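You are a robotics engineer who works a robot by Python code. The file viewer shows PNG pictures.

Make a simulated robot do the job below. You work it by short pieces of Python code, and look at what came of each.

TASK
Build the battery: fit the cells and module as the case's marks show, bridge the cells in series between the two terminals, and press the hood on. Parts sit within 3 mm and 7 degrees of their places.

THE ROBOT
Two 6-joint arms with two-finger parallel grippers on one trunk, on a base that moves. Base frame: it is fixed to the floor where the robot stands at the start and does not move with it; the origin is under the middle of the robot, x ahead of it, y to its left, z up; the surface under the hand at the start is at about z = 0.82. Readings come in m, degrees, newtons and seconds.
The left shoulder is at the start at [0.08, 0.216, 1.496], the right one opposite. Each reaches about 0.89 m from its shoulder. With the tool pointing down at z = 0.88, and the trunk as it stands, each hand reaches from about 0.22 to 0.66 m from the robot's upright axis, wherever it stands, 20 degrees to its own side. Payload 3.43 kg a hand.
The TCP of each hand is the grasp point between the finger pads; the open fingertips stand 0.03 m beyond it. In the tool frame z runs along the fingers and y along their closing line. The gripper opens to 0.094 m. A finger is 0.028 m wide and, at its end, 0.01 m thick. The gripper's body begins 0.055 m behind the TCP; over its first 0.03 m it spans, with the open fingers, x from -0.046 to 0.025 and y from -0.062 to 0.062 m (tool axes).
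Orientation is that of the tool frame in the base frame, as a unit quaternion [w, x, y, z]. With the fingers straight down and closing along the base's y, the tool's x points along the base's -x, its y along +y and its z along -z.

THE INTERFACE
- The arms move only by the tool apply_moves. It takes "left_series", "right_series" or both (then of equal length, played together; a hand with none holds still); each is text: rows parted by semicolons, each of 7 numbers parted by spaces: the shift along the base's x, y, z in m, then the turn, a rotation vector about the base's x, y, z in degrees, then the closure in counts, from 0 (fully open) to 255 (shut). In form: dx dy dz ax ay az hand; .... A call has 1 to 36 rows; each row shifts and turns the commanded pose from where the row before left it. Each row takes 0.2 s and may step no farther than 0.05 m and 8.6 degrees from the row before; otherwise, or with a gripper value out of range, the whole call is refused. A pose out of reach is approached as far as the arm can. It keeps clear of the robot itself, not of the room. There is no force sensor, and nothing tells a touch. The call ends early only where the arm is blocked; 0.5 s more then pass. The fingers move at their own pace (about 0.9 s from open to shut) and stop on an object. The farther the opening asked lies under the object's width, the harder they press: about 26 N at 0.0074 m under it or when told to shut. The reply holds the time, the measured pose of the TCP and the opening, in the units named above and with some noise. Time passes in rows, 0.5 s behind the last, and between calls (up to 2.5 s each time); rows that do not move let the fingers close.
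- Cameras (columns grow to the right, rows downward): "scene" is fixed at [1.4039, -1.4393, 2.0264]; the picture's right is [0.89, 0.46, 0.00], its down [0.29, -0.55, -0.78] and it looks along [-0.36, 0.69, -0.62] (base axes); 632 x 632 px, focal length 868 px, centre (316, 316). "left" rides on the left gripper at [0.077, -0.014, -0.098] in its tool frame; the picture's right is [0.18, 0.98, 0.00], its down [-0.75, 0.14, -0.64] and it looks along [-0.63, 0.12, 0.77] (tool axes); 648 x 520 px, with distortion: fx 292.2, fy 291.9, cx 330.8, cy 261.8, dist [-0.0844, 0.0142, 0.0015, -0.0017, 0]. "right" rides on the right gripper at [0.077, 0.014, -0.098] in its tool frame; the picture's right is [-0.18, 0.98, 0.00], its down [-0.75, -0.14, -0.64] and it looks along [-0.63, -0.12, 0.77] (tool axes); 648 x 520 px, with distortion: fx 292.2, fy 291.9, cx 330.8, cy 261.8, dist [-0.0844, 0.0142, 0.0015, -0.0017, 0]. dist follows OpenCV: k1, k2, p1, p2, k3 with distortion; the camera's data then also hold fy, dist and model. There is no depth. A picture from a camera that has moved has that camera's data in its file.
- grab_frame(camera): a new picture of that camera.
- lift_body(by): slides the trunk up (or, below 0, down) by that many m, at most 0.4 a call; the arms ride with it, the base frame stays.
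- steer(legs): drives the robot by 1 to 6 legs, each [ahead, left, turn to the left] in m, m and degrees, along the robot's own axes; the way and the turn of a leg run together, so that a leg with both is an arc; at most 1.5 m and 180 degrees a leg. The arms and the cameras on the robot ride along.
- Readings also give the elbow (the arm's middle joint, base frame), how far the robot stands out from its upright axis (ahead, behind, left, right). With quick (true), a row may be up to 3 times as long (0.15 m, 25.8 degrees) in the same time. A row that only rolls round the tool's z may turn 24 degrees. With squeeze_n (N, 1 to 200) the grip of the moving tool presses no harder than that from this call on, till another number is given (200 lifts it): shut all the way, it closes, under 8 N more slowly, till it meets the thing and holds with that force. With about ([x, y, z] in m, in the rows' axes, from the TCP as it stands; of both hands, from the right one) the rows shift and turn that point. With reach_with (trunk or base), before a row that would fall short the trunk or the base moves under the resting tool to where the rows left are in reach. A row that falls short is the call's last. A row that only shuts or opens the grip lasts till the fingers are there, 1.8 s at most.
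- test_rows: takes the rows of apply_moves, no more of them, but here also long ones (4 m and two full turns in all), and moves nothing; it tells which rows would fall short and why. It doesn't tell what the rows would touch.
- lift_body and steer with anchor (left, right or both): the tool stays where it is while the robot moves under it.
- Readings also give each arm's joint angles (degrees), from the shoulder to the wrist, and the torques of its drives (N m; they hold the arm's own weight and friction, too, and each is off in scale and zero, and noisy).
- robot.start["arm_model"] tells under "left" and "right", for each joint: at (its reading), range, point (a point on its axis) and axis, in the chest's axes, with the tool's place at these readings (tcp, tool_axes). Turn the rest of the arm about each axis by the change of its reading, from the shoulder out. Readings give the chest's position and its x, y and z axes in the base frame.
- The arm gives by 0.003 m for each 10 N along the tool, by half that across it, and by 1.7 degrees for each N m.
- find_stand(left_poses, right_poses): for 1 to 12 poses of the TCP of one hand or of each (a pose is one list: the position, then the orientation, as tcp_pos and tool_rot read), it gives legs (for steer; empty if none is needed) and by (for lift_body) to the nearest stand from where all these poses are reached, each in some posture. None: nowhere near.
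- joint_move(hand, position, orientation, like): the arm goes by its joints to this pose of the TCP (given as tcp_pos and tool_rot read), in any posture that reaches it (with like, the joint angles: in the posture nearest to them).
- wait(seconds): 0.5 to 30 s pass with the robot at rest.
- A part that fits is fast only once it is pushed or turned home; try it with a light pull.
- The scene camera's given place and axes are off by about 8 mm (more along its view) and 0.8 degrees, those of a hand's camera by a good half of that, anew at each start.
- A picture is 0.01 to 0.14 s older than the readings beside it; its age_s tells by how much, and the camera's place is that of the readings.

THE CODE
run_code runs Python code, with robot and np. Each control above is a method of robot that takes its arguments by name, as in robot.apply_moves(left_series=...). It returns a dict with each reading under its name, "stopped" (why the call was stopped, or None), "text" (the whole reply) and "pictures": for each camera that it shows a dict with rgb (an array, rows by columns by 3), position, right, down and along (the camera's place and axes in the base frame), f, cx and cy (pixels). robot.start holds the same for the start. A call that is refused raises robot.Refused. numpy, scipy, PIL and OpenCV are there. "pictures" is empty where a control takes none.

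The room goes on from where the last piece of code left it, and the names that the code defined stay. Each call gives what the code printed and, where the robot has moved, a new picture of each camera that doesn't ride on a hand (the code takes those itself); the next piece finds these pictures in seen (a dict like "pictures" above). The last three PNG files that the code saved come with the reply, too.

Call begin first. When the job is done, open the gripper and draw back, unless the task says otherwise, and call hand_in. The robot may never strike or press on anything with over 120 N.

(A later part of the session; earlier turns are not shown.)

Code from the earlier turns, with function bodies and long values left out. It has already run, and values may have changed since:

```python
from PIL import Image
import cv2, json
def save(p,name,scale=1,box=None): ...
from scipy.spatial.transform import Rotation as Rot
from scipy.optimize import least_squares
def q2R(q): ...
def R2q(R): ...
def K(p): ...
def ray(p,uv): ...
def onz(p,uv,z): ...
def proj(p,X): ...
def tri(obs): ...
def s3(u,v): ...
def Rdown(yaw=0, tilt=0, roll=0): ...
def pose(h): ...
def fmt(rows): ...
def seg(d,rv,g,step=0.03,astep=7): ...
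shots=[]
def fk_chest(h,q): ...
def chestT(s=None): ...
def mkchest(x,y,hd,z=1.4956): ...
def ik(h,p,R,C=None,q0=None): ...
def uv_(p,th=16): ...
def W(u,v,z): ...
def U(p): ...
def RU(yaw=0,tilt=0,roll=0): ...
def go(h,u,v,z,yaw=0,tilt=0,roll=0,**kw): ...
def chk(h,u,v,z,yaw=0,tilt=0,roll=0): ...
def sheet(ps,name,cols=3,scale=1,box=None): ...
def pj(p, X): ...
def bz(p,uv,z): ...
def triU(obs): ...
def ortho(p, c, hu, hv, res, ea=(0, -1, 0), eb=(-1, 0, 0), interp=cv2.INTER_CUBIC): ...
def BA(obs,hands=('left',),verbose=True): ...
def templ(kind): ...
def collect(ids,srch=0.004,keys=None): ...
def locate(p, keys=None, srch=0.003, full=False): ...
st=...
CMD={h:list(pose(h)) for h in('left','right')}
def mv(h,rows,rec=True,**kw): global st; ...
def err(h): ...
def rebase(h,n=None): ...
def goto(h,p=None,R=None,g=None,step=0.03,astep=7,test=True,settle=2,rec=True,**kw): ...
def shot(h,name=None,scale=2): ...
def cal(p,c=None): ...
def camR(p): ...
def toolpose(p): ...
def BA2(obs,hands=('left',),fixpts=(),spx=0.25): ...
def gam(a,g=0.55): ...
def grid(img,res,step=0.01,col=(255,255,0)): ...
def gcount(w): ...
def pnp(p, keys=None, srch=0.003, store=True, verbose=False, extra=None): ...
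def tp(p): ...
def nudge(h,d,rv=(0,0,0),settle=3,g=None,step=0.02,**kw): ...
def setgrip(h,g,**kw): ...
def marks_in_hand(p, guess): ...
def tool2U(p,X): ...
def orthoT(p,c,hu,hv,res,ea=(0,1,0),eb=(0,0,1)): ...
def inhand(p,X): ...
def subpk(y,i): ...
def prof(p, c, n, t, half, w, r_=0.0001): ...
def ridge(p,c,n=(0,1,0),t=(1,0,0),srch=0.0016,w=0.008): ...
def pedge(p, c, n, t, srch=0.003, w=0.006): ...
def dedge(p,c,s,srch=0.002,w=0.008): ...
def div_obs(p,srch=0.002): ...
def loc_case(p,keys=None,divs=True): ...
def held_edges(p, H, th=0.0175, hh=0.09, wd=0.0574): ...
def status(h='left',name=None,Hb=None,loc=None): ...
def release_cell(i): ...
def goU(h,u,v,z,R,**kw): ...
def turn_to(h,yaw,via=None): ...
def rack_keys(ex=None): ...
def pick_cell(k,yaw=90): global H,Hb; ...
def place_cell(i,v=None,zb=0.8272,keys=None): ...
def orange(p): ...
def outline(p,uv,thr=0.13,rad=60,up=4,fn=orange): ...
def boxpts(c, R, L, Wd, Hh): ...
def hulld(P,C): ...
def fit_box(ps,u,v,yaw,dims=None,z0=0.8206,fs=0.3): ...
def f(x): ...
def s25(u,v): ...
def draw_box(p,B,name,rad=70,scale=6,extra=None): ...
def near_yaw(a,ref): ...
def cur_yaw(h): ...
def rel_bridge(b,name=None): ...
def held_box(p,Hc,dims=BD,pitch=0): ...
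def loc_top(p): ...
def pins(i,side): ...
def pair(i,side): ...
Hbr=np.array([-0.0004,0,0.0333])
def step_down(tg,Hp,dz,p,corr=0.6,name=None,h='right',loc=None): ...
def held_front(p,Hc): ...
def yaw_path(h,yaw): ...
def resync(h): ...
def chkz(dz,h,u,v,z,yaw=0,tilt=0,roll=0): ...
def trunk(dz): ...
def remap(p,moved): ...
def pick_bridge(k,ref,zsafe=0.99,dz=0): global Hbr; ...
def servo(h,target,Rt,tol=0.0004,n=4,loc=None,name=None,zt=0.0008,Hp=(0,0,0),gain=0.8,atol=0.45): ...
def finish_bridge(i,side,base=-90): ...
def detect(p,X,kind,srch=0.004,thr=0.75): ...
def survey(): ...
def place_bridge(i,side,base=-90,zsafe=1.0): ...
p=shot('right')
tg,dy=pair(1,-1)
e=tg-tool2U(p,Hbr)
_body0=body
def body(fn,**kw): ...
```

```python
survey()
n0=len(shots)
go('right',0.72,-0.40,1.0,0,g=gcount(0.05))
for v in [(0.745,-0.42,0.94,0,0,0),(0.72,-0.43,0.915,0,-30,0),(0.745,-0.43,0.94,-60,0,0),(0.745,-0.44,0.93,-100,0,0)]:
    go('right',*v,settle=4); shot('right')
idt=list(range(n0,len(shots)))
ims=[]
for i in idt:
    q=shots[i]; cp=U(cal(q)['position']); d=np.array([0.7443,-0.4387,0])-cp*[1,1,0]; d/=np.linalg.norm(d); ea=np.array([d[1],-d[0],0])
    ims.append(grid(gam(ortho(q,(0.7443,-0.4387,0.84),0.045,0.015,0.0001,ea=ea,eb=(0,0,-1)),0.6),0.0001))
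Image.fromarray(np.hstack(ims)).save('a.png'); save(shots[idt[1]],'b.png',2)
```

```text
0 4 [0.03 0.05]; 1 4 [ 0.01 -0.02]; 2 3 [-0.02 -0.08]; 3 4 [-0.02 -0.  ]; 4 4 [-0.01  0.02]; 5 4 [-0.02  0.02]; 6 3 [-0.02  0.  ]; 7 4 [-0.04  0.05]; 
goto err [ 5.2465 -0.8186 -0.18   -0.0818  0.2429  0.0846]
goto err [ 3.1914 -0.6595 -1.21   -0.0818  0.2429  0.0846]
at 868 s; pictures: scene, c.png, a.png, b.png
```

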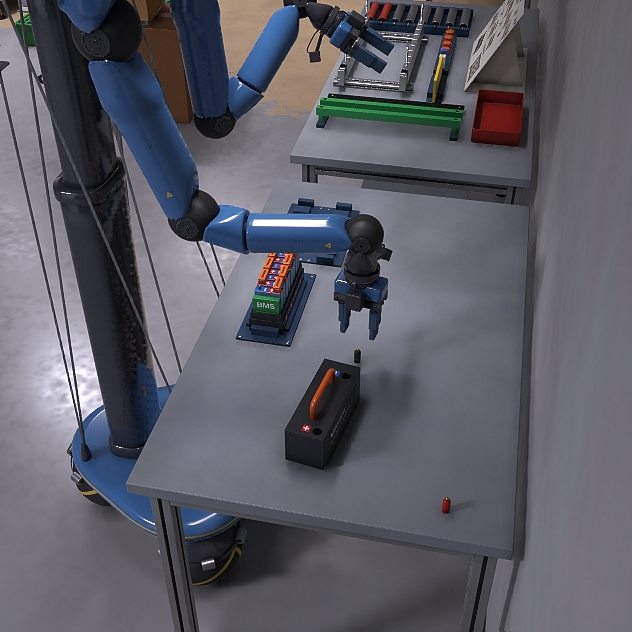

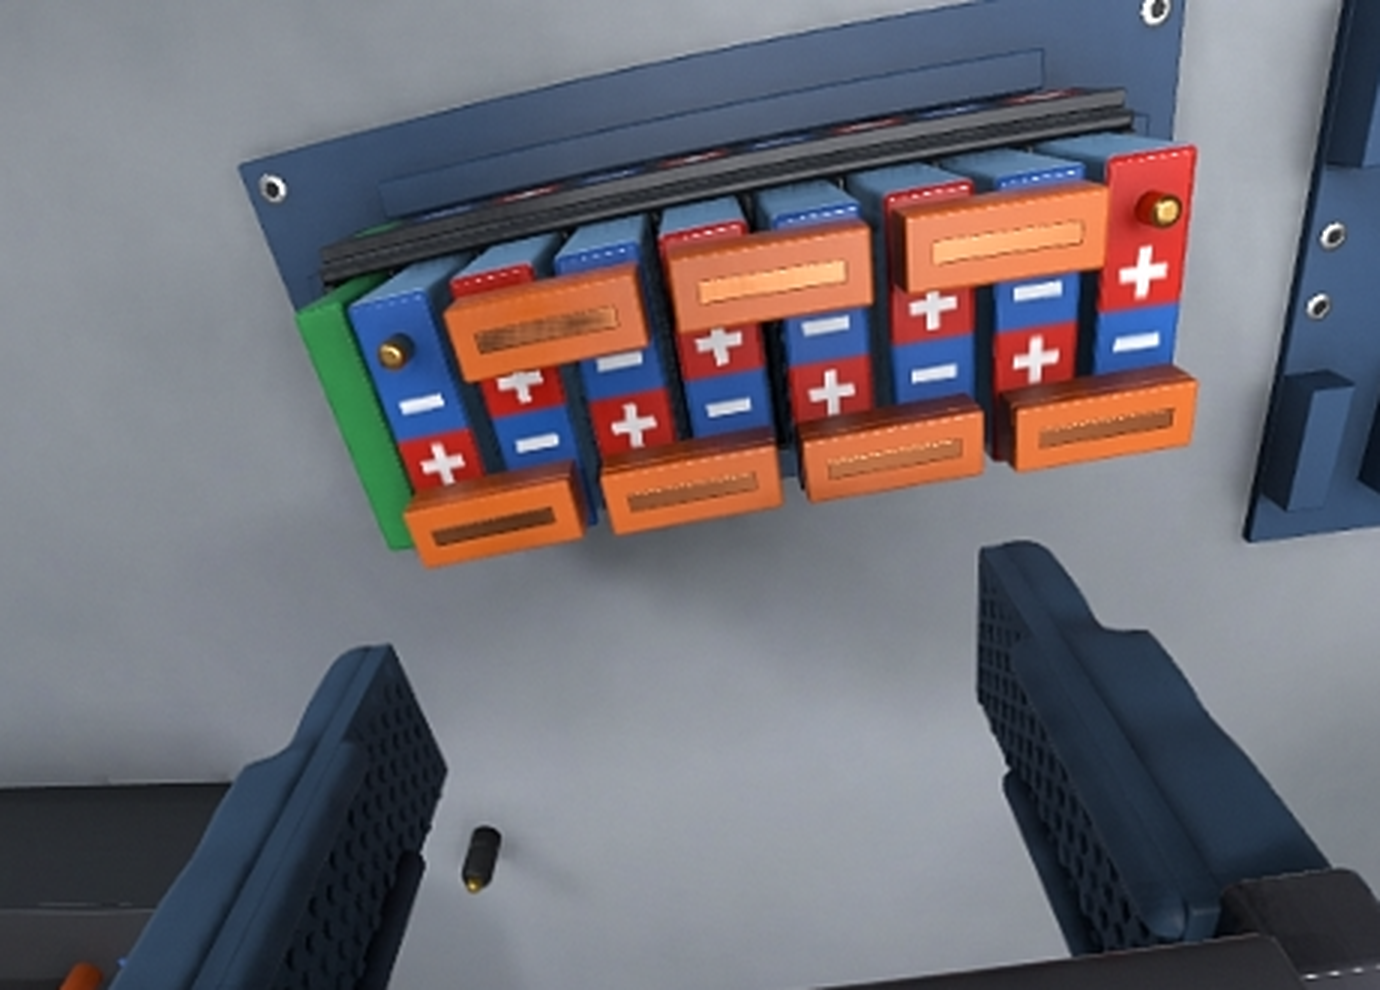

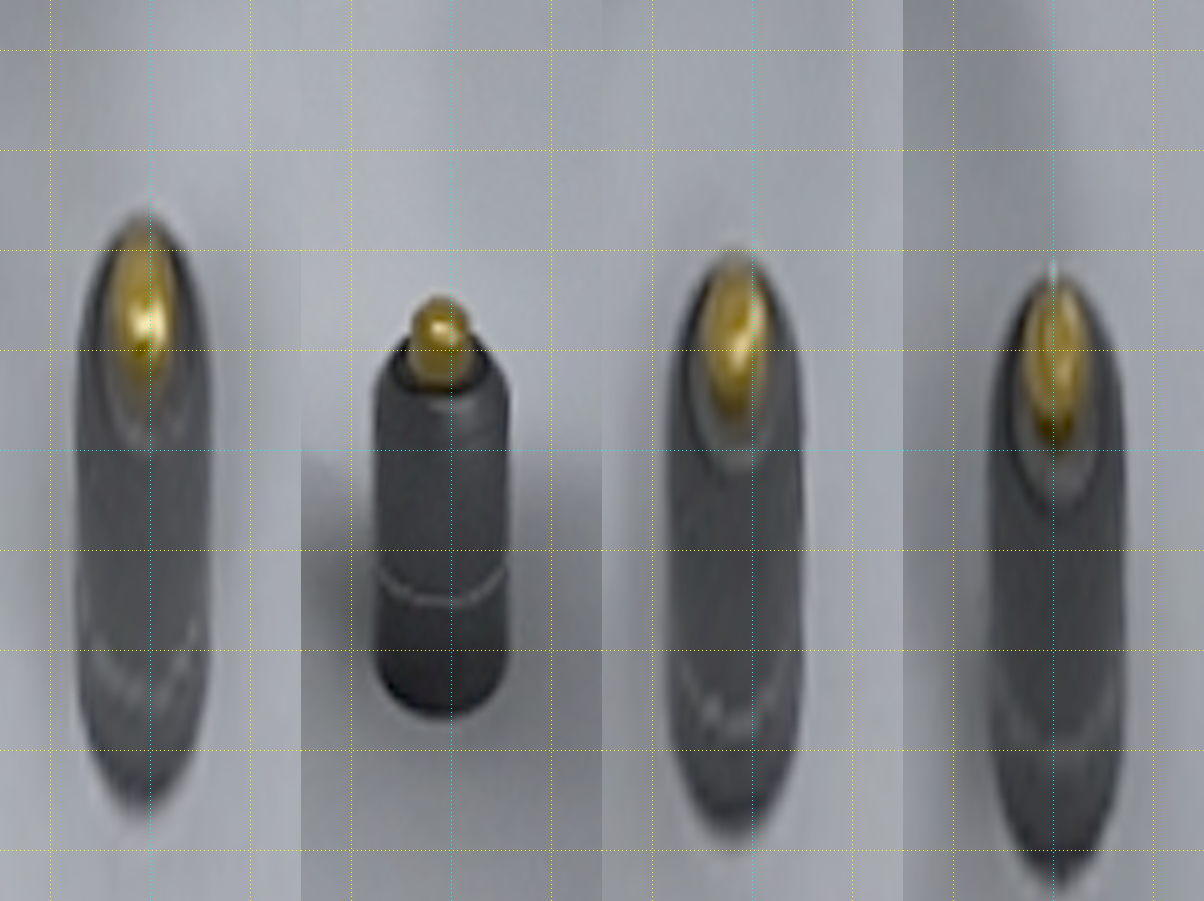

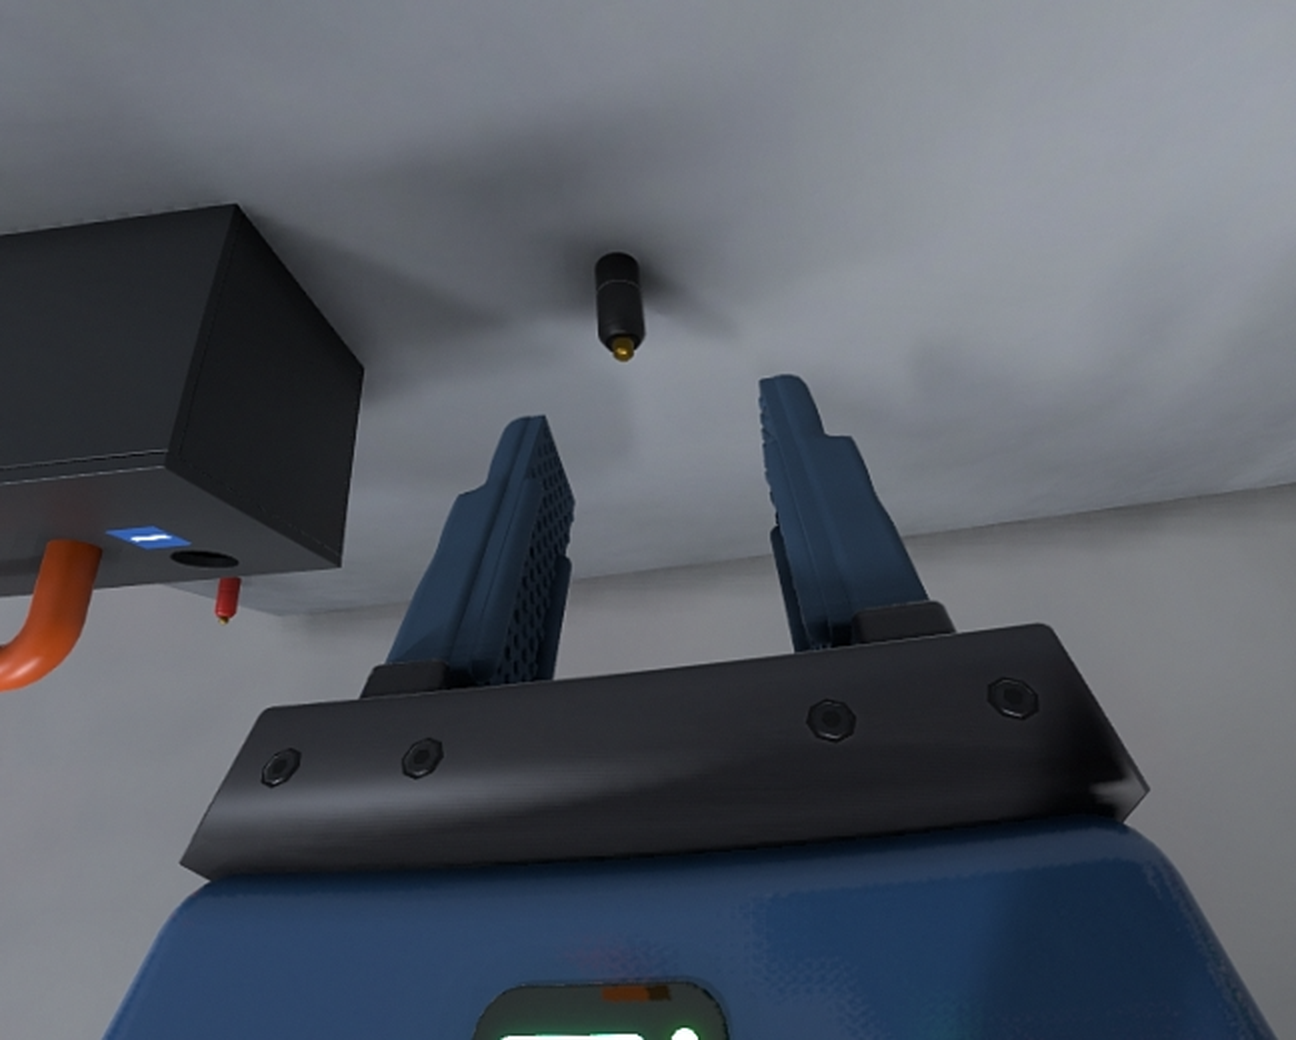

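```python
ang=np.linspace(0,2*np.pi,32,endpoint=False)
TERM=np.vstack([np.c_[r_*np.cos(ang),r_*np.sin(ang),np.full(32,z)] for z,r_ in((0,0.0068),(0.024,0.0068),(0.027,0.0048),(0.032,0.0032),(0.034,0.0024),(0.035,0.001))])
def m_black(p):
    a=p['rgb'].astype(np.float32); grey=(a[...,2]-a[...,0])<0.22*a.mean(2)+3
    return np.maximum(((a.mean(2)<58)&grey)*1.,orange(p)*4)*0.26
def m_red(p): return orange(p)*0.8
def fit_term(ps,uv,fn,base=None):
    Cs=[(p,outline(p,pj(p,(*uv,0.835)),fn=fn,rad=50)) for p in ps]
    def f(x): return np.concatenate([hulld(pj(p,TERM+[x[0],x[1],0.82]),C) for p,C in Cs])
    s=least_squares(f,np.array(uv),x_scale=0.001,loss='soft_l1',f_scale=0.3,bounds=(np.array(uv)-0.02,np.array(uv)+0.02))
    return s.x,round(float(np.sqrt(np.mean(s.fun**2))),2)
def draw_term(p,X,name=None,rad=45,scale=7):
    uv=pj(p,X); c=uv.mean(0).astype(int); x0,y0=max(0,c[0]-rad),max(0,c[1]-rad)
    im=cv2.resize(gam(p['rgb'][y0:c[1]+rad,x0:c[0]+rad],0.7),None,fx=scale,fy=scale,interpolation=cv2.INTER_CUBIC)
    q=((uv-[x0,y0]+0.5)*scale).astype(np.int32); cv2.polylines(im,[cv2.convexHull(q)],True,(0,255,0),1)
    if name: Image.fromarray(im).save(name)
    return im
for i in idt: print(fit_term([shots[i]],(0.7443,-0.4387),m_black))
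tb,e=fit_term([shots[i] for i in idt],(0.7443,-0.4387),m_black); print(tb,e)
Ht=np.array([0.004,0,0.038])
def rel_term(uv,fn,Ht):
    p=shot('right'); xx,e=fit_term([p],uv,fn); d=np.r_[xx,0.82]-tool2U(p,Ht); print('  term',xx,'fit',e,'to go',np.round(d*1000,2)); return p,xx,d
go('right',tb[0],tb[1]-0.004,0.93,-90,g=gcount(0.044),settle=0); go('right',tb[0],tb[1]-0.004,0.90,-90,settle=3,step=0.015)
p,xx,d=rel_term(tb,m_black,Ht); im0=draw_term(p,TERM+[*xx,0.82]); assert abs(d[:2]).max()<0.006
nudge('right',d*[1,1,0],settle=0); nudge('right',(0,0,d[2]+0.002),step=0.01)
for it in range(4):
    p,xx,d=rel_term(xx,m_black,Ht)
    if np.abs(d).max()<0.0007 or it==3: break
    assert np.abs(d).max()<0.006
    nudge('right',d*0.8)
Image.fromarray(np.hstack([im0,draw_term(p,TERM+[*xx,0.82])])).save('a.png')
```

```text
(array([ 0.746 , -0.4386]), 0.31)
(array([ 0.7442, -0.4376]), 2.27)
(array([ 0.7461, -0.4383]), 0.28)
(array([ 0.7446, -0.4376]), 0.48)
[ 0.7452 -0.4378] 1.61
  term [ 0.7443 -0.4386] fit 0.32 to go [ -1.52  -1.   -41.92]
  term [ 0.7452 -0.4395] fit 3.44 to go [ 0.29 -1.07 -1.82]
  term [ 0.7437 -0.4384] fit 14.98 to go [-1.5   0.64  1.01]
  term [ 0.7454 -0.4385] fit 1.26 to go [ 0.62  0.5  -0.25]
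at 874 s; pictures: scene, a.png
```

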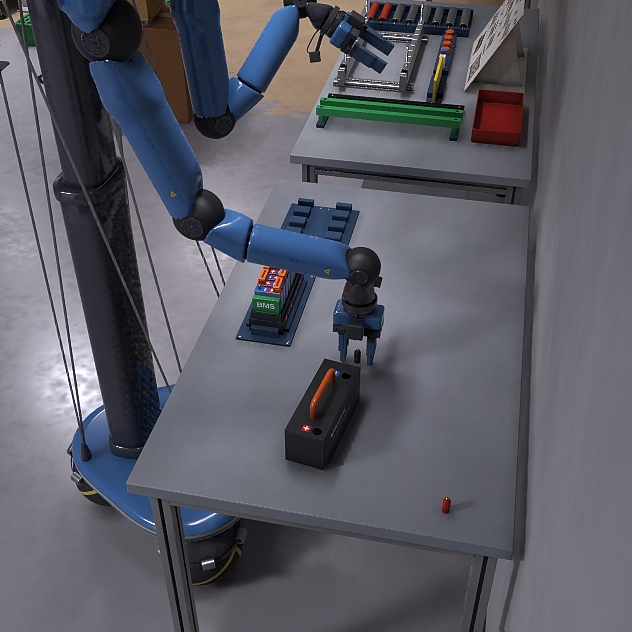

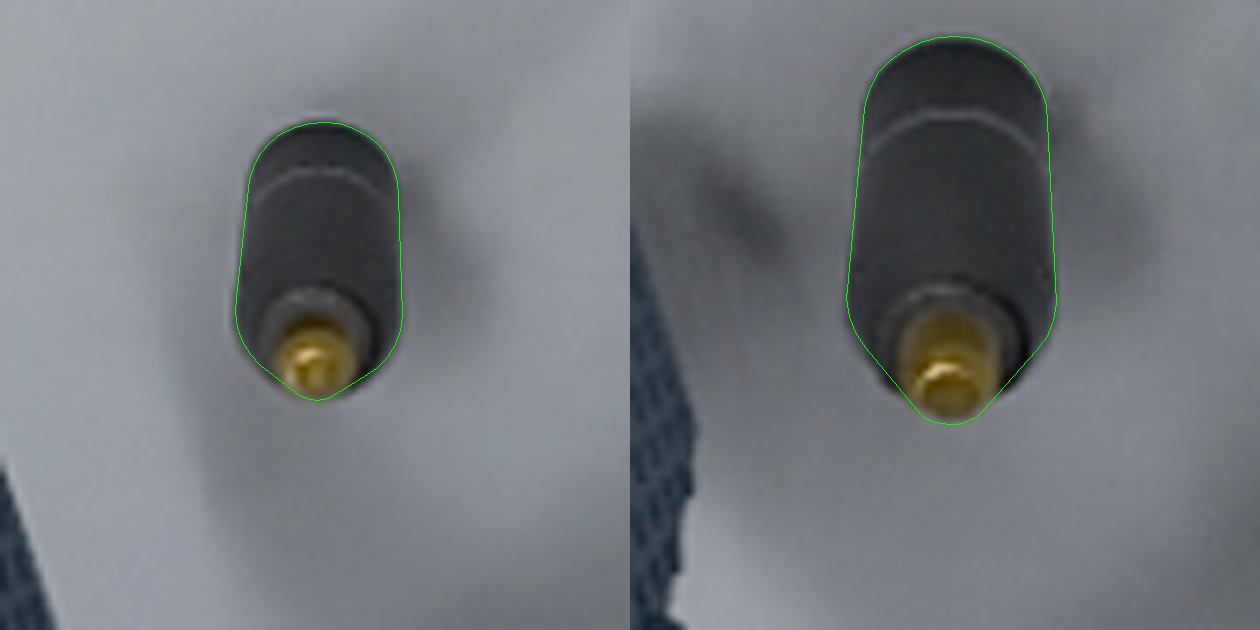

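```python
Ht=inhand(p,(*xx,0.82)); print(Ht); Ht[1]=0
print(setgrip('right',gcount(0.02))); print(setgrip('right',255))
def held_term(p,Ht,Rrel=Rot.identity()):
    t,R=toolpose(p); return U(t+R.apply(Ht+Rrel.apply(TERM*[1,-1,-1])))
p1=shot('right'); nudge('right',(0,0,0.04),step=0.01); p2=shot('right','b.png'); print(st['right_opening'])
Image.fromarray(np.hstack([draw_term(q,held_term(q,Ht)) for q in (p1,p2)])).save('a.png')
```

```text
[0.0045 0.0006 0.0382]
0.0204
0.0124
0.0124
at 878 s; pictures: scene, b.png, a.png
```

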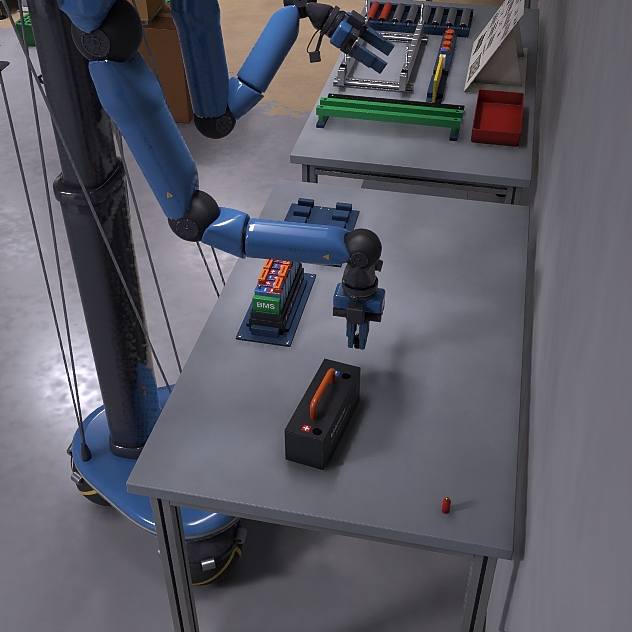

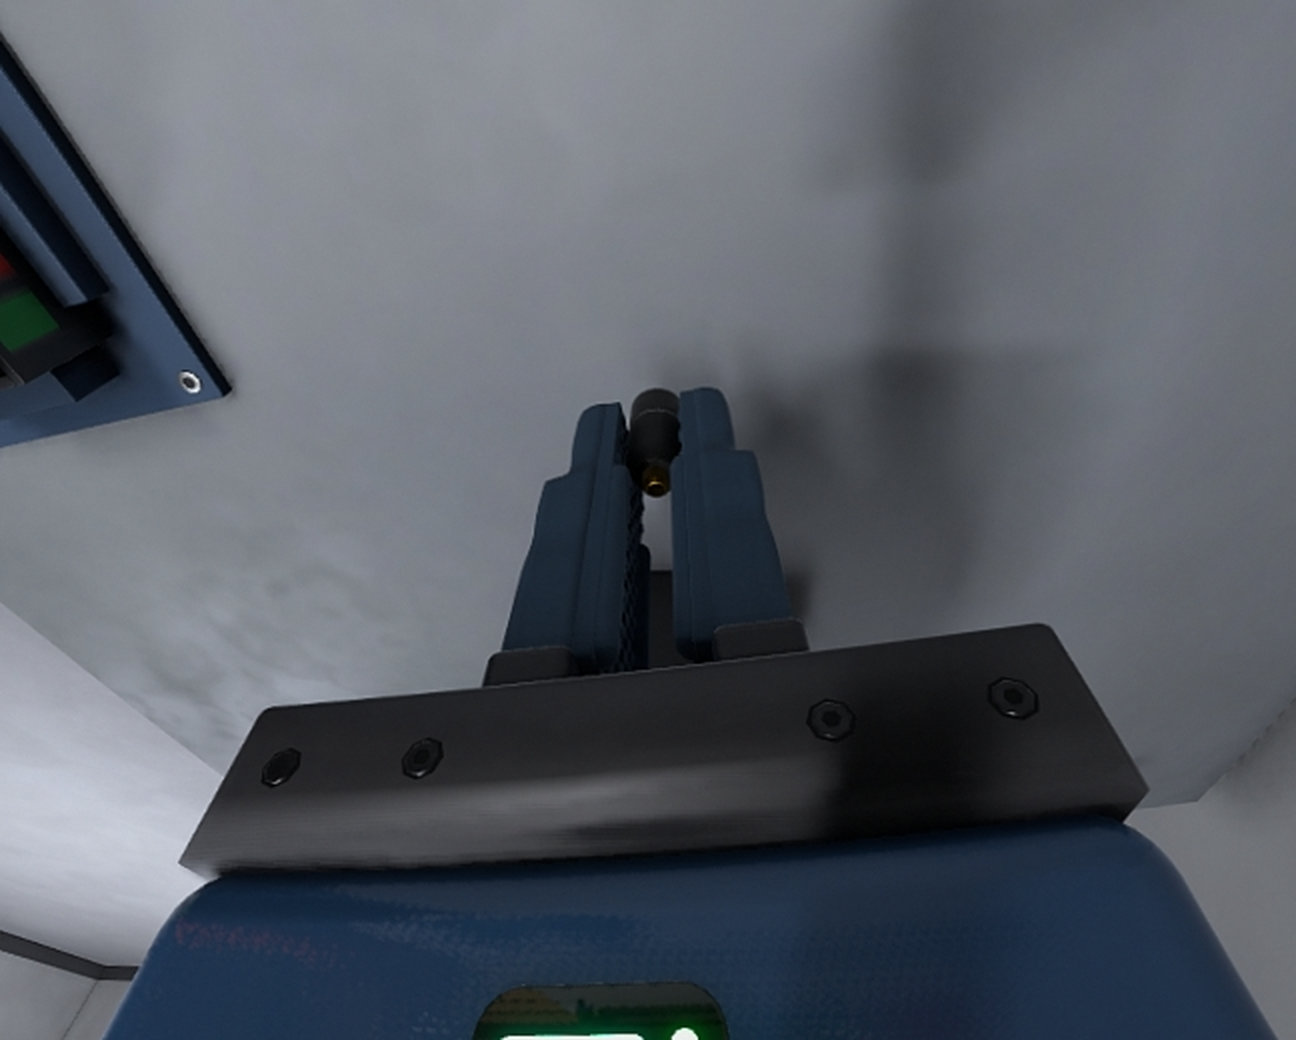

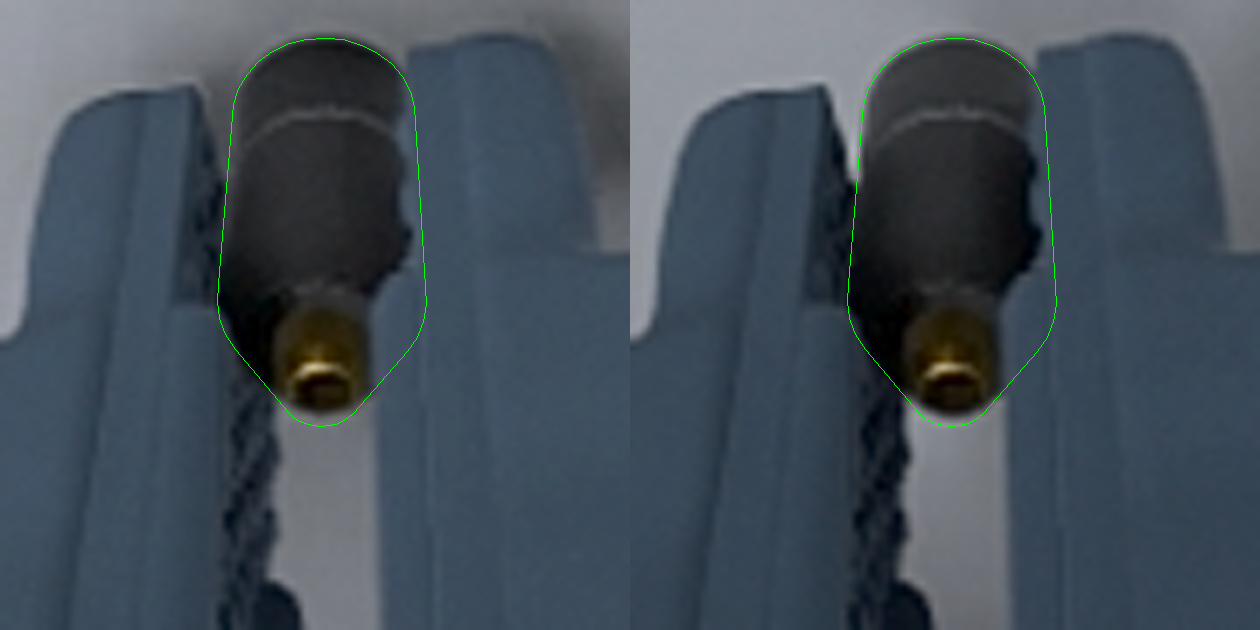

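```python
def place_term(i,R,zsafe=1.0):
    tg=pins(i,-1); off=U(R.apply(Ht))
    goU('right',tg[0]-off[0],tg[1]-off[1],0.96-off[2],R,settle=0)
    goU('right',tg[0]-off[0],tg[1]-off[1],0.94-off[2],R,settle=3,step=0.01)
    p=shot('right'); print(loc_top(p)); e=tg-tool2U(p,Ht); assert abs(e[:2]).max()<0.009; nudge('right',(e[0]*0.8,e[1]*0.8,0))
    p=servo('right',(tg[0],tg[1],0.9315),R,loc=loc_top,Hp=Ht,tol=0.0005,zt=0.0012,n=6,name='c.png')
    assert abs(p['e'][:2]).max()<0.0009
    lag0=tp(p)[0][2]-U(CMD['right'][0])[2]
    for dz in (-0.003,-0.003,-0.003):
        p=step_down(tg,Ht,dz,p); assert tp(p)[0][2]-U(CMD['right'][0])[2]-lag0<0.003,'blocked'
    p=step_down(tg,Ht,-(tool2U(p,Ht)[2]-tg[2])-0.003,p); off=tool2U(p,Ht)-tg; assert off[2]<0.002,off
    return p,tg
u0=U(CMD['right'][0]); go('right',u0[0],u0[1],1.0,-90,settle=0)
go('right',0.5206,-0.369,1.0,-90,settle=0); print(st['right_joint angles'])
p,tg=place_term(7,RU(-90))
for dz in (-0.003,-0.002,0.008,0.002): p=step_down(tg,Ht,dz,p,corr=0)
draw_term(p,held_term(p,Ht),'a.png')
```

```text
goto err [ 1.9933 -0.2663 -2.49    0.0915  0.0691 -0.1214]
[-25.3, -19.0, 0.0, 127.4, 0.2, -108.6, 115.2]
(9, 0.14)
  servo (8, 0.16) err mm [-0.99 -0.75 -6.58] deg [-0.14 -0.22  0.08]
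  servo (8, 0.16) err mm [-0.18 -0.58 -2.17] deg [-0.06 -0.18  0.09]
  servo (8, 0.14) err mm [ 0.7  -0.37 -0.92] deg [-0.05 -0.24  0.03]
  servo (8, 0.17) err mm [-0.24  1.15  0.21] deg [-0.11 -0.2   0.08]
  servo (7, 0.15) err mm [-0.2   0.09  0.57] deg [-0.05 -0.18  0.05]
  dz -3.0 (7, 0.16) off mm [-0.61 -0.25  9.74] rot [ 0.12  0.22 -0.07] lag [ 1.2 -0.6 -1.9] tq [-1.2, 1.39, -1.66, 10.29, -0.11, -0.24] 0.0124
  dz -3.0 (7, 0.18) off mm [0.41 0.61 6.83] rot [ 0.07  0.2  -0.06] lag [ 1.9  0.2 -1.8] tq [-1.33, 0.99, -1.77, 10.44, -0.07, -0.17] 0.0124
  dz -3.0 (7, 0.18) off mm [-0.08  0.48  3.52] rot [ 0.03  0.24 -0.09] lag [ 1.7  0.4 -2.1] tq [-1.33, 1.69, -1.77, 10.39, -0.14, -0.16] 0.0124
  dz -6.5 (7, 0.18) off mm [-0.02  0.45  2.52] rot [ 0.24  0.18 -0.11] lag [1.6 0.6 3.4] tq [-1.25, -1.13, -1.75, 5.0, -0.29, 0.18] 0.0124
Traceback (most recent call last):
  File "code75", line 16, in <module>
    p,tg=place_term(7,RU(-90))
         ~~~~~~~~~~^^^^^^^^^^^
  File "code75", line 12, in place_term
    p=step_down(tg,Ht,-(tool2U(p,Ht)[2]-tg[2])-0.003,p); off=tool2U(p,Ht)-tg; assert off[2]<0.002,off
                                                                                     ^^^^^^^^^^^^
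AssertionError: [-0.      0.0004  0.0025]
at 892 s; pictures: scene, c.png
```

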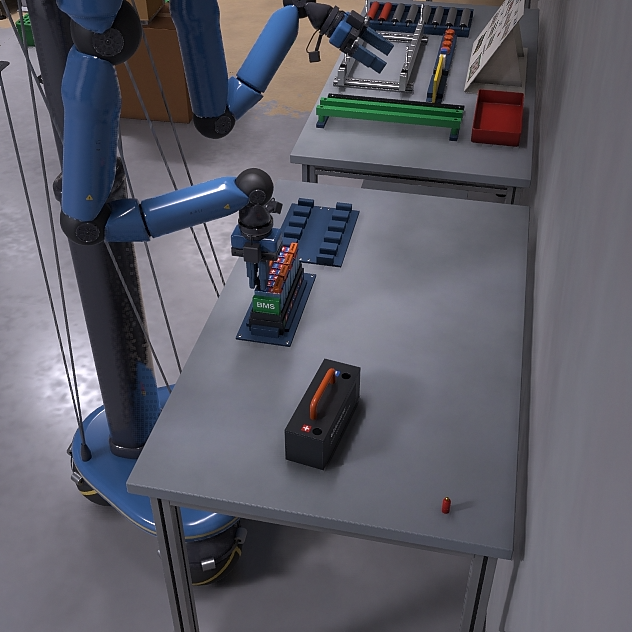

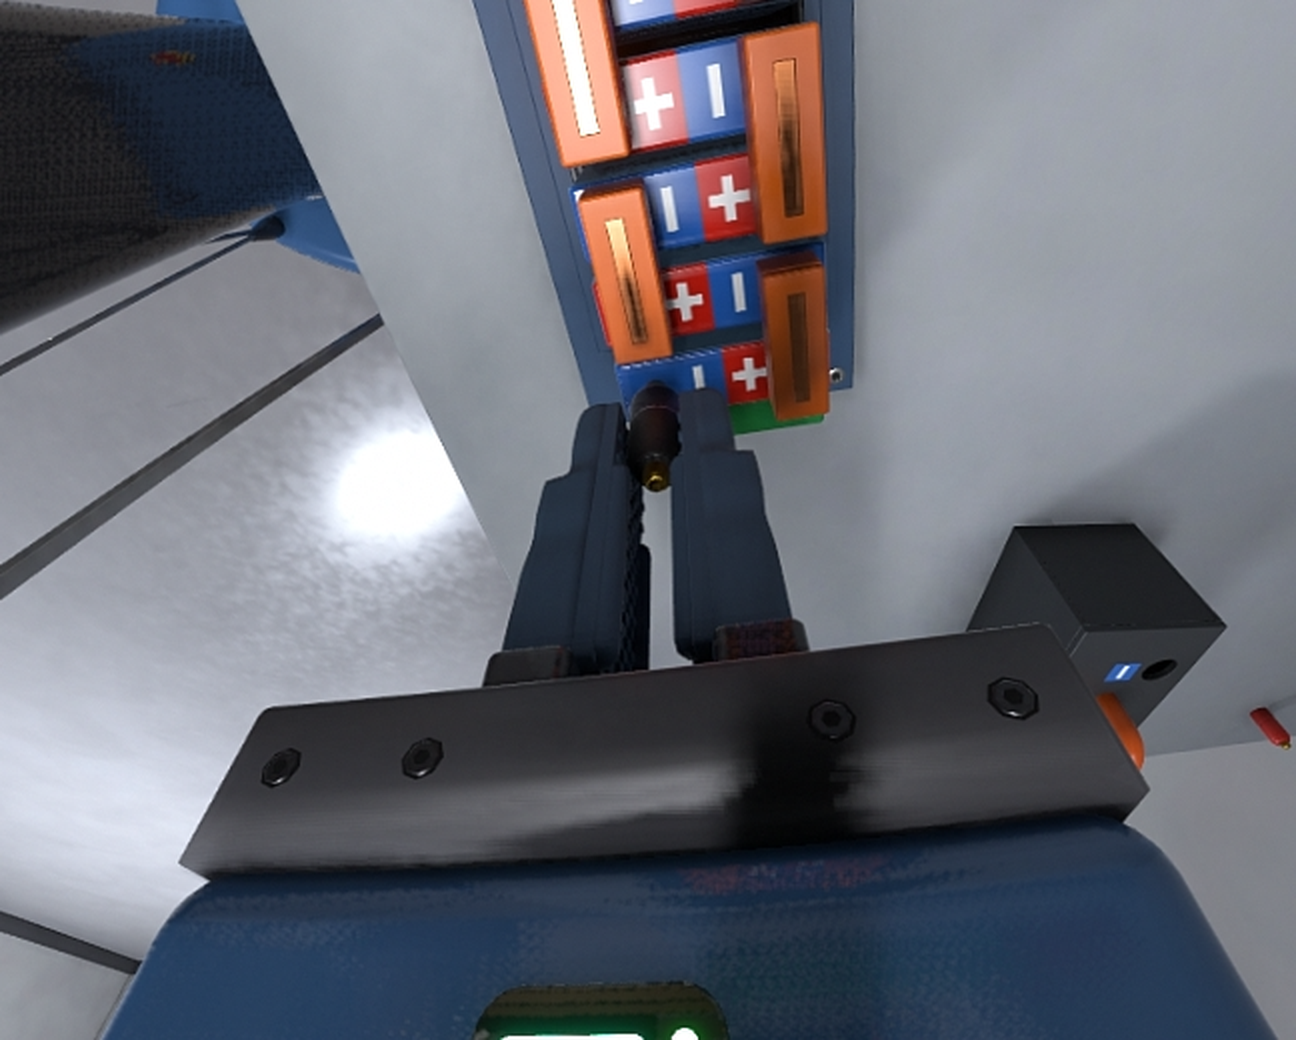

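```python
pa=shots[-1]; pb_=shots[-5]
Image.fromarray(np.hstack([draw_term(q,held_term(q,Ht),rad=38) for q in (p2,pb_,pa)])).save('a.png'); print(st['right_opening'])
```

```text
0.0124
at 892 s; pictures: a.png
```

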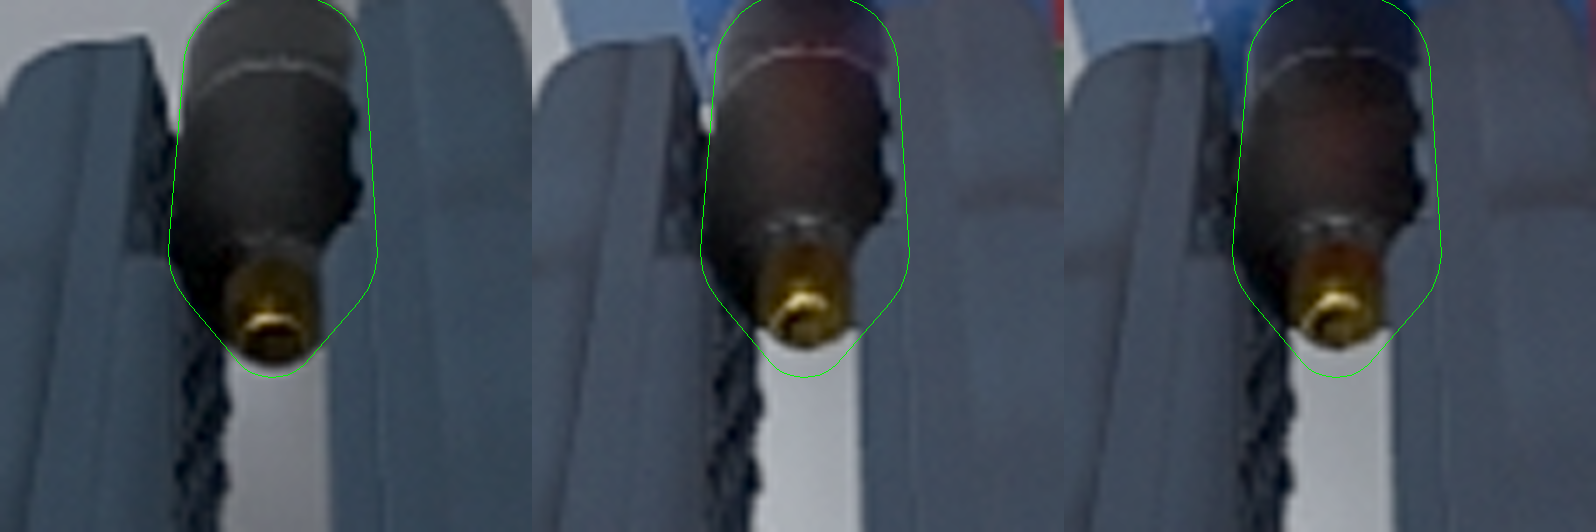

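```python
p=pa; loc_top(p); tg=pins(7,-1)
for dz in (-0.003,0.008): p=step_down(tg,Ht,dz,p,corr=0)
setgrip('right',gcount(0.023)); nudge('right',(0,0,0.03),step=0.006,settle=0); nudge('right',(0,0,0.03),step=0.015,g=gcount(0.05))
qs=[]; 
q=shot('right'); loc_top(q); qs.append(q)
for v in [(0.56,-0.37,1.02,-20,0,0),(0.55,-0.37,1.02,60,0,0)]:
    go('right',*v,settle=3); q=shot('right'); print(loc_top(q)); qs.append(q)
Image.fromarray(np.hstack([draw_term(q,TERM+tg,rad=40,scale=6) for q in qs])).save('a.png')
```

```text
dz -3.0 (7, 0.2) off mm [0.03 0.67 2.62] rot [ 0.22  0.11 -0.12] lag [1.6 0.8 6.5] tq [-1.38, -2.93, -1.87, 2.21, -0.19, 0.41] 0.0124
  dz 8.0 (7, 0.18) off mm [0.19 0.12 2.63] rot [ 0.15  0.17 -0.08] lag [ 1.8  0.3 -1.5] tq [-1.31, 1.37, -1.75, 9.96, -0.15, -0.14] 0.0124
goto err [ 2.8572  1.5984 -1.85    0.0353  0.1091  0.0869]
(15, 0.09)
goto err [ 2.0821  2.0895 -1.25   -0.043   0.1062 -0.0295]
(8, 0.09)
at 904 s; pictures: scene, a.png
```

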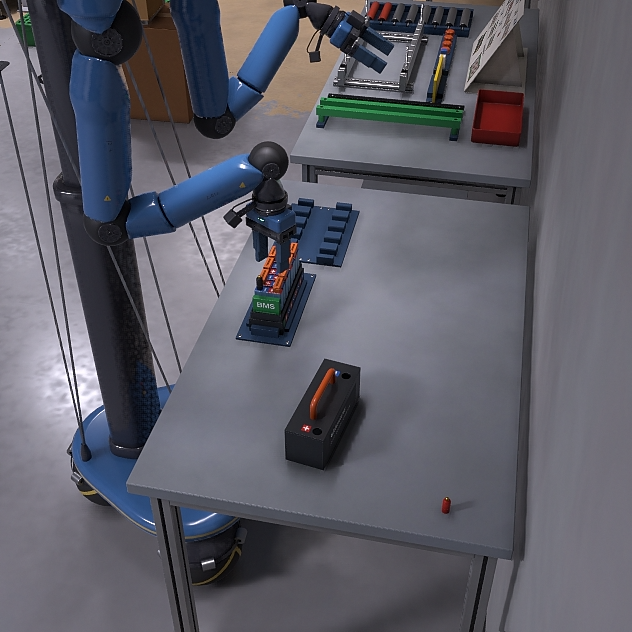

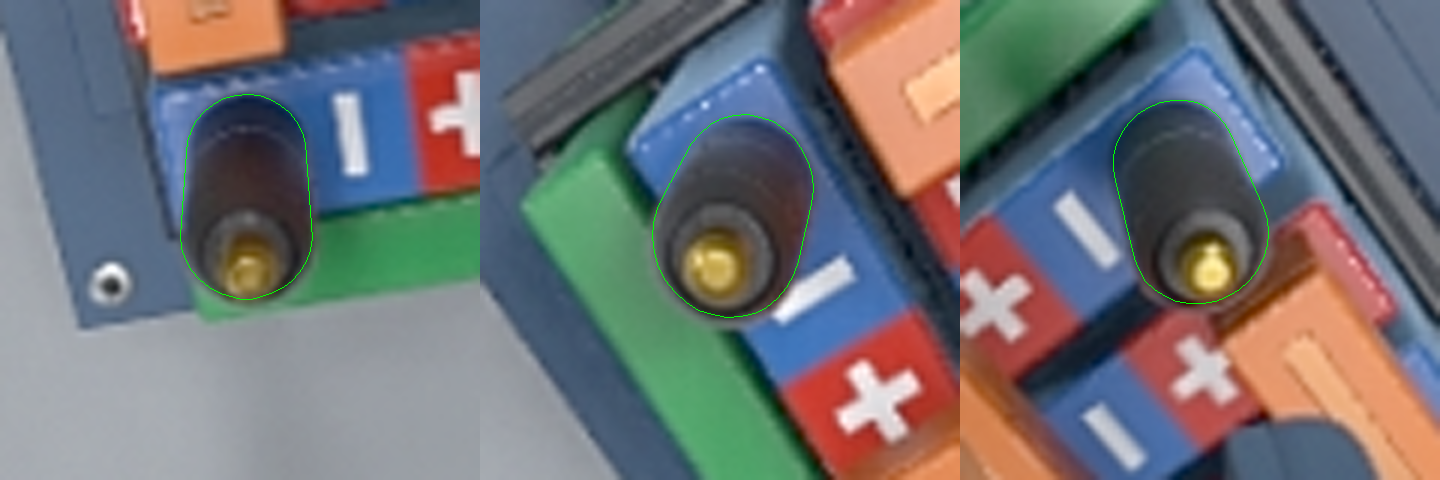

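```python
go('right',0.62,-0.42,1.03,0,settle=0); go('right',0.84,-0.50,1.10,0,settle=2)
body(robot.steer,legs=[[0,-0.155,0],[0.005,0,12]])
print(U(st['right_tcp_pos']),U(st['left_tcp_pos']),U(st['left_elbow']))
for dz in (0,-0.2,-0.23,-0.26): print(dz,[chkz(dz,'right',0.962,-0.784,z,-20) for z in (0.858,0.91,1.14)])
```

```text
goto err [ 0.9098 -0.6023 -4.43   -0.1768 -0.438  -0.2716]
Traceback (most recent call last):
  File "code78", line 2, in <module>
    go('right',0.62,-0.42,1.03,0,settle=0); go('right',0.84,-0.50,1.10,0,settle=2)
                                            ~~^^^^^^^^^^^^^^^^^^^^^^^^^^^^^^^^^^^^
  File "code8", line 3, in go
    def go(h,u,v,z,yaw=0,tilt=0,roll=0,**kw): return goto(h,W(u,v,z),RU(yaw,tilt,roll),**kw)
                                                     ~~~~^^^^^^^^^^^^^^^^^^^^^^^^^^^^^^^^^^^
  File "code14", line 26, in goto
    if 'every row is in reach' not in t['text']: raise RuntimeError(t['text'])
                                                 ^^^^^^^^^^^^^^^^^^^^^^^^^^^^^
RuntimeError: right hand would fall short: row 1, 2, 3, 5, 7 (row 1: joint 5 at its end (1 is at the shoulder); short by 0.028 m and 0.0 degrees; another posture of the arm reaches the last pose; with reach_with the robot looks for a place from which the rows are in reach)
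at 907 s; pictures: scene
```

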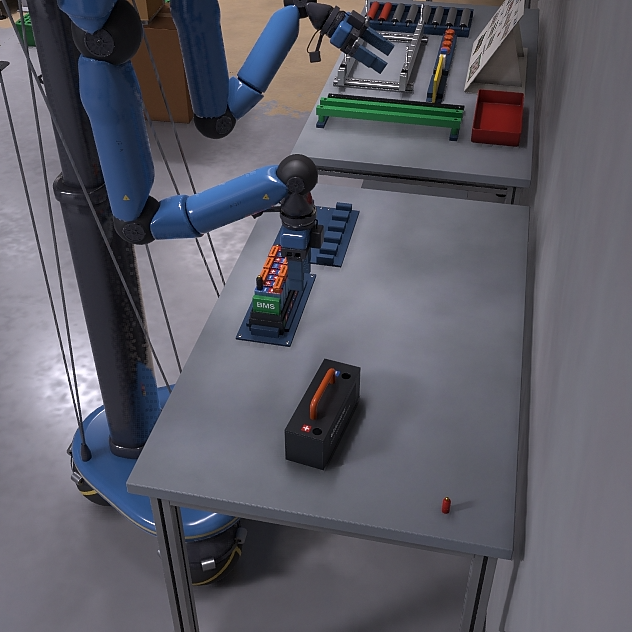

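```python
go('right',0.80,-0.49,1.02,0,settle=0); go('right',0.86,-0.50,1.08,0,settle=2)
body(robot.steer,legs=[[0,-0.155,0],[0.005,0,12]])
print(U(st['right_tcp_pos']),U(st['left_tcp_pos']),U(st['left_elbow']))
for dz in (0,-0.2,-0.23,-0.26): print(dz,[chkz(dz,'right',0.962,-0.784,z,-20) for z in (0.858,0.91,1.14)])
```

```text
goto err [ 1.5194  1.5012 -4.22   -0.0818  0.2429 -0.0289]
goto err [ 3.4973  1.5824 -1.19   -0.0818  0.2429 -0.0289]
  body None [ 0.2413 -0.403   1.4924] 11.54 err [ 1.52  3.34 -0.36 -0.25  0.24 -0.08]
[ 0.9048 -0.5159  1.0797] [0.5922 0.0604 1.2487] [ 0.2831 -0.1626  1.1277]
0 [None, None, (28, 51, -103, 2)]
-0.2 [(28, 36, -89, 2), (28, 47, -99, 2), (28, 58, -125, 2)]
-0.23 [(28, 43, -95, 2), (28, 51, -103, 2), (28, 57, -127, 2)]
-0.26 [(28, 48, -100, 2), (28, 54, -108, 2), (28, 55, -129, 2)]
at 912 s; pictures: scene
```

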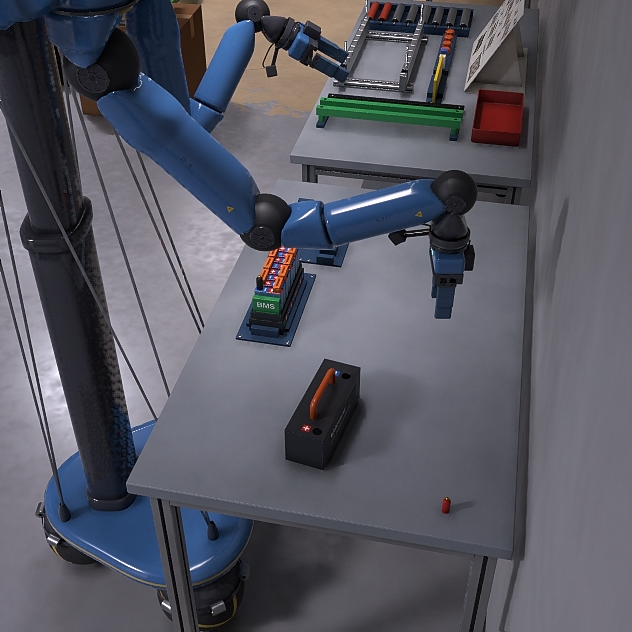

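```python
Ht=np.array([-0.004,0,0.038]); tr=np.array([0.962,-0.784]); R_=RU(-20); off=U(R_.apply(Ht))
goU('right',tr[0]-off[0],tr[1]-off[1],1.09,R_,g=gcount(0.044),settle=0); goU('right',tr[0]-off[0],tr[1]-off[1],1.15,R_,settle=2)
trunk(-0.21)
goU('right',tr[0]-off[0],tr[1]-off[1],0.905,R_,settle=3,step=0.015)
p,xx,d=rel_term(tr,m_red,Ht); im0=draw_term(p,TERM+[*xx,0.82]); assert abs(d[:2]).max()<0.009
nudge('right',d*[1,1,0]); p,xx,d=rel_term(xx,m_red,Ht); nudge('right',(d[0]*.7,d[1]*.7,d[2]+0.002),step=0.01)
for it in range(4):
    p,xx,d=rel_term(xx,m_red,Ht)
    if np.abs(d).max()<0.0007 or it==3: break
    assert np.abs(d).max()<0.006
    nudge('right',d*0.8)
Image.fromarray(np.hstack([im0,draw_term(p,TERM+[*xx,0.82])])).save('a.png')
```

```text
goto err [ 0.7874 -5.6312 -1.9    -0.1121  0.3978  0.2015]
goto err [ 0.7244 -5.8524 -2.9     0.0323  0.4715 -0.3713]
  body None [ 0.2387 -0.4056  1.2869] 11.51 err [ 3.5  -6.02 -1.9  -0.01  0.39 -0.37]
  term [ 0.9617 -0.7853] fit 0.48 to go [  0.19  -2.36 -44.32]
  term [ 0.9624 -0.785 ] fit 0.41 to go [  0.61  -0.22 -45.26]
  term [ 0.9621 -0.7852] fit 0.76 to go [-1.14  1.31 -0.73]
  term [ 0.9626 -0.7856] fit 0.66 to go [ 0.21  0.22 -1.18]
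  term [ 0.9616 -0.7849] fit 0.84 to go [ 0.75  0.5  -0.1 ]
  term [ 0.9621 -0.7868] fit 0.71 to go [ 0.97 -0.73 -0.1 ]
at 926 s; pictures: scene, a.png
```

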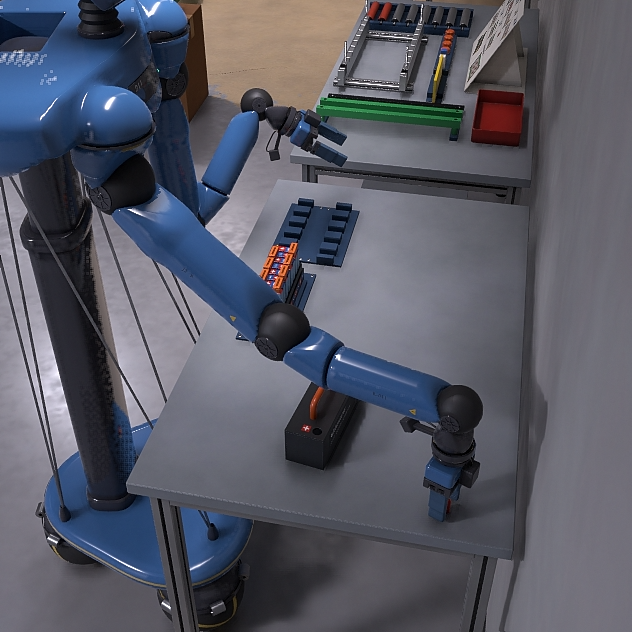

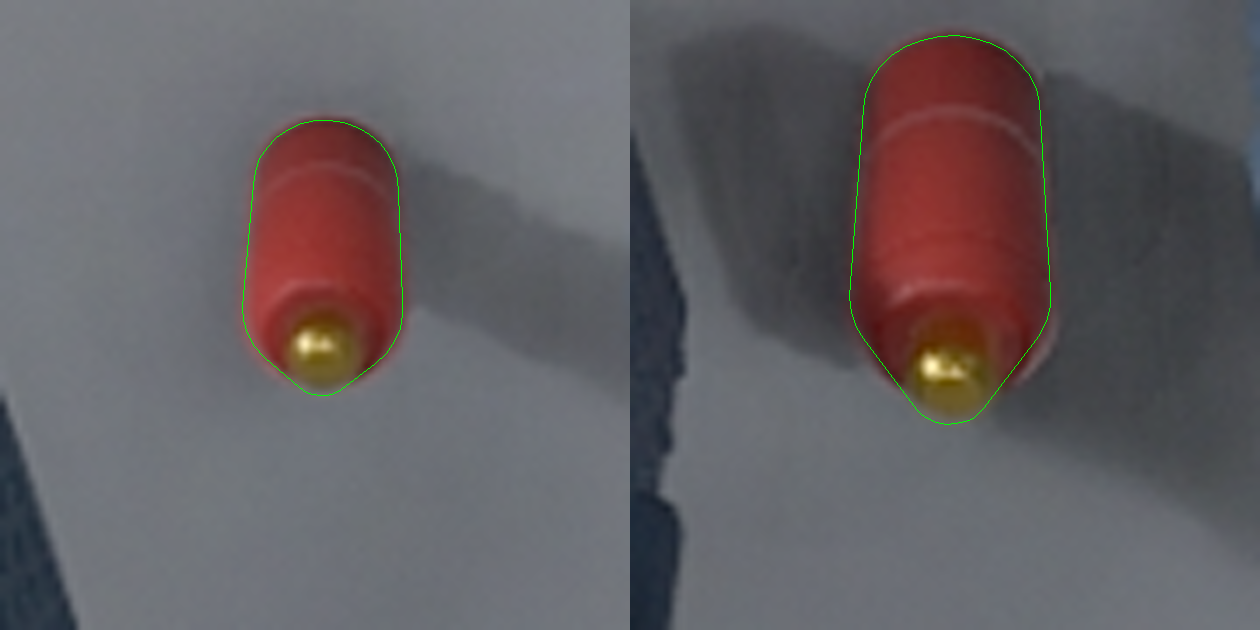

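```python
Ht=inhand(p,(*xx,0.82)); print(Ht); Ht[1]=0
print(setgrip('right',gcount(0.02))); print(setgrip('right',255))
p1=shot('right'); nudge('right',(0,0,0.04),step=0.01); p2=shot('right'); print(st['right_opening'])
trunk(0)
go('right',0.90,-0.70,1.06,-20,settle=0)
body(robot.steer,legs=[[0,0,-11.5],[-0.14,-0.03,0]])
p3=shot('right')
Image.fromarray(np.hstack([draw_term(q,held_term(q,Ht),scale=6) for q in (p1,p2,p3)])).save('a.png'); print(U(st['right_tcp_pos']),cur_yaw('right'),st['right_opening'])
```

```text
[-0.0052 -0.0003  0.0381]
0.0196
0.0126
0.0126
  body None [ 0.2408 -0.4064  1.4924] 11.51 err [-3.27  2.74 -0.78 -0.11  0.39 -0.26]
  body None [ 0.0968 -0.4332  1.4917] -0.06 err [-0.23 -0.71  3.16 -0.03  0.33 -0.32]
[ 0.6847 -0.8559  1.0621] -31.562865908876816 0.0126
at 937 s; pictures: scene, a.png
```

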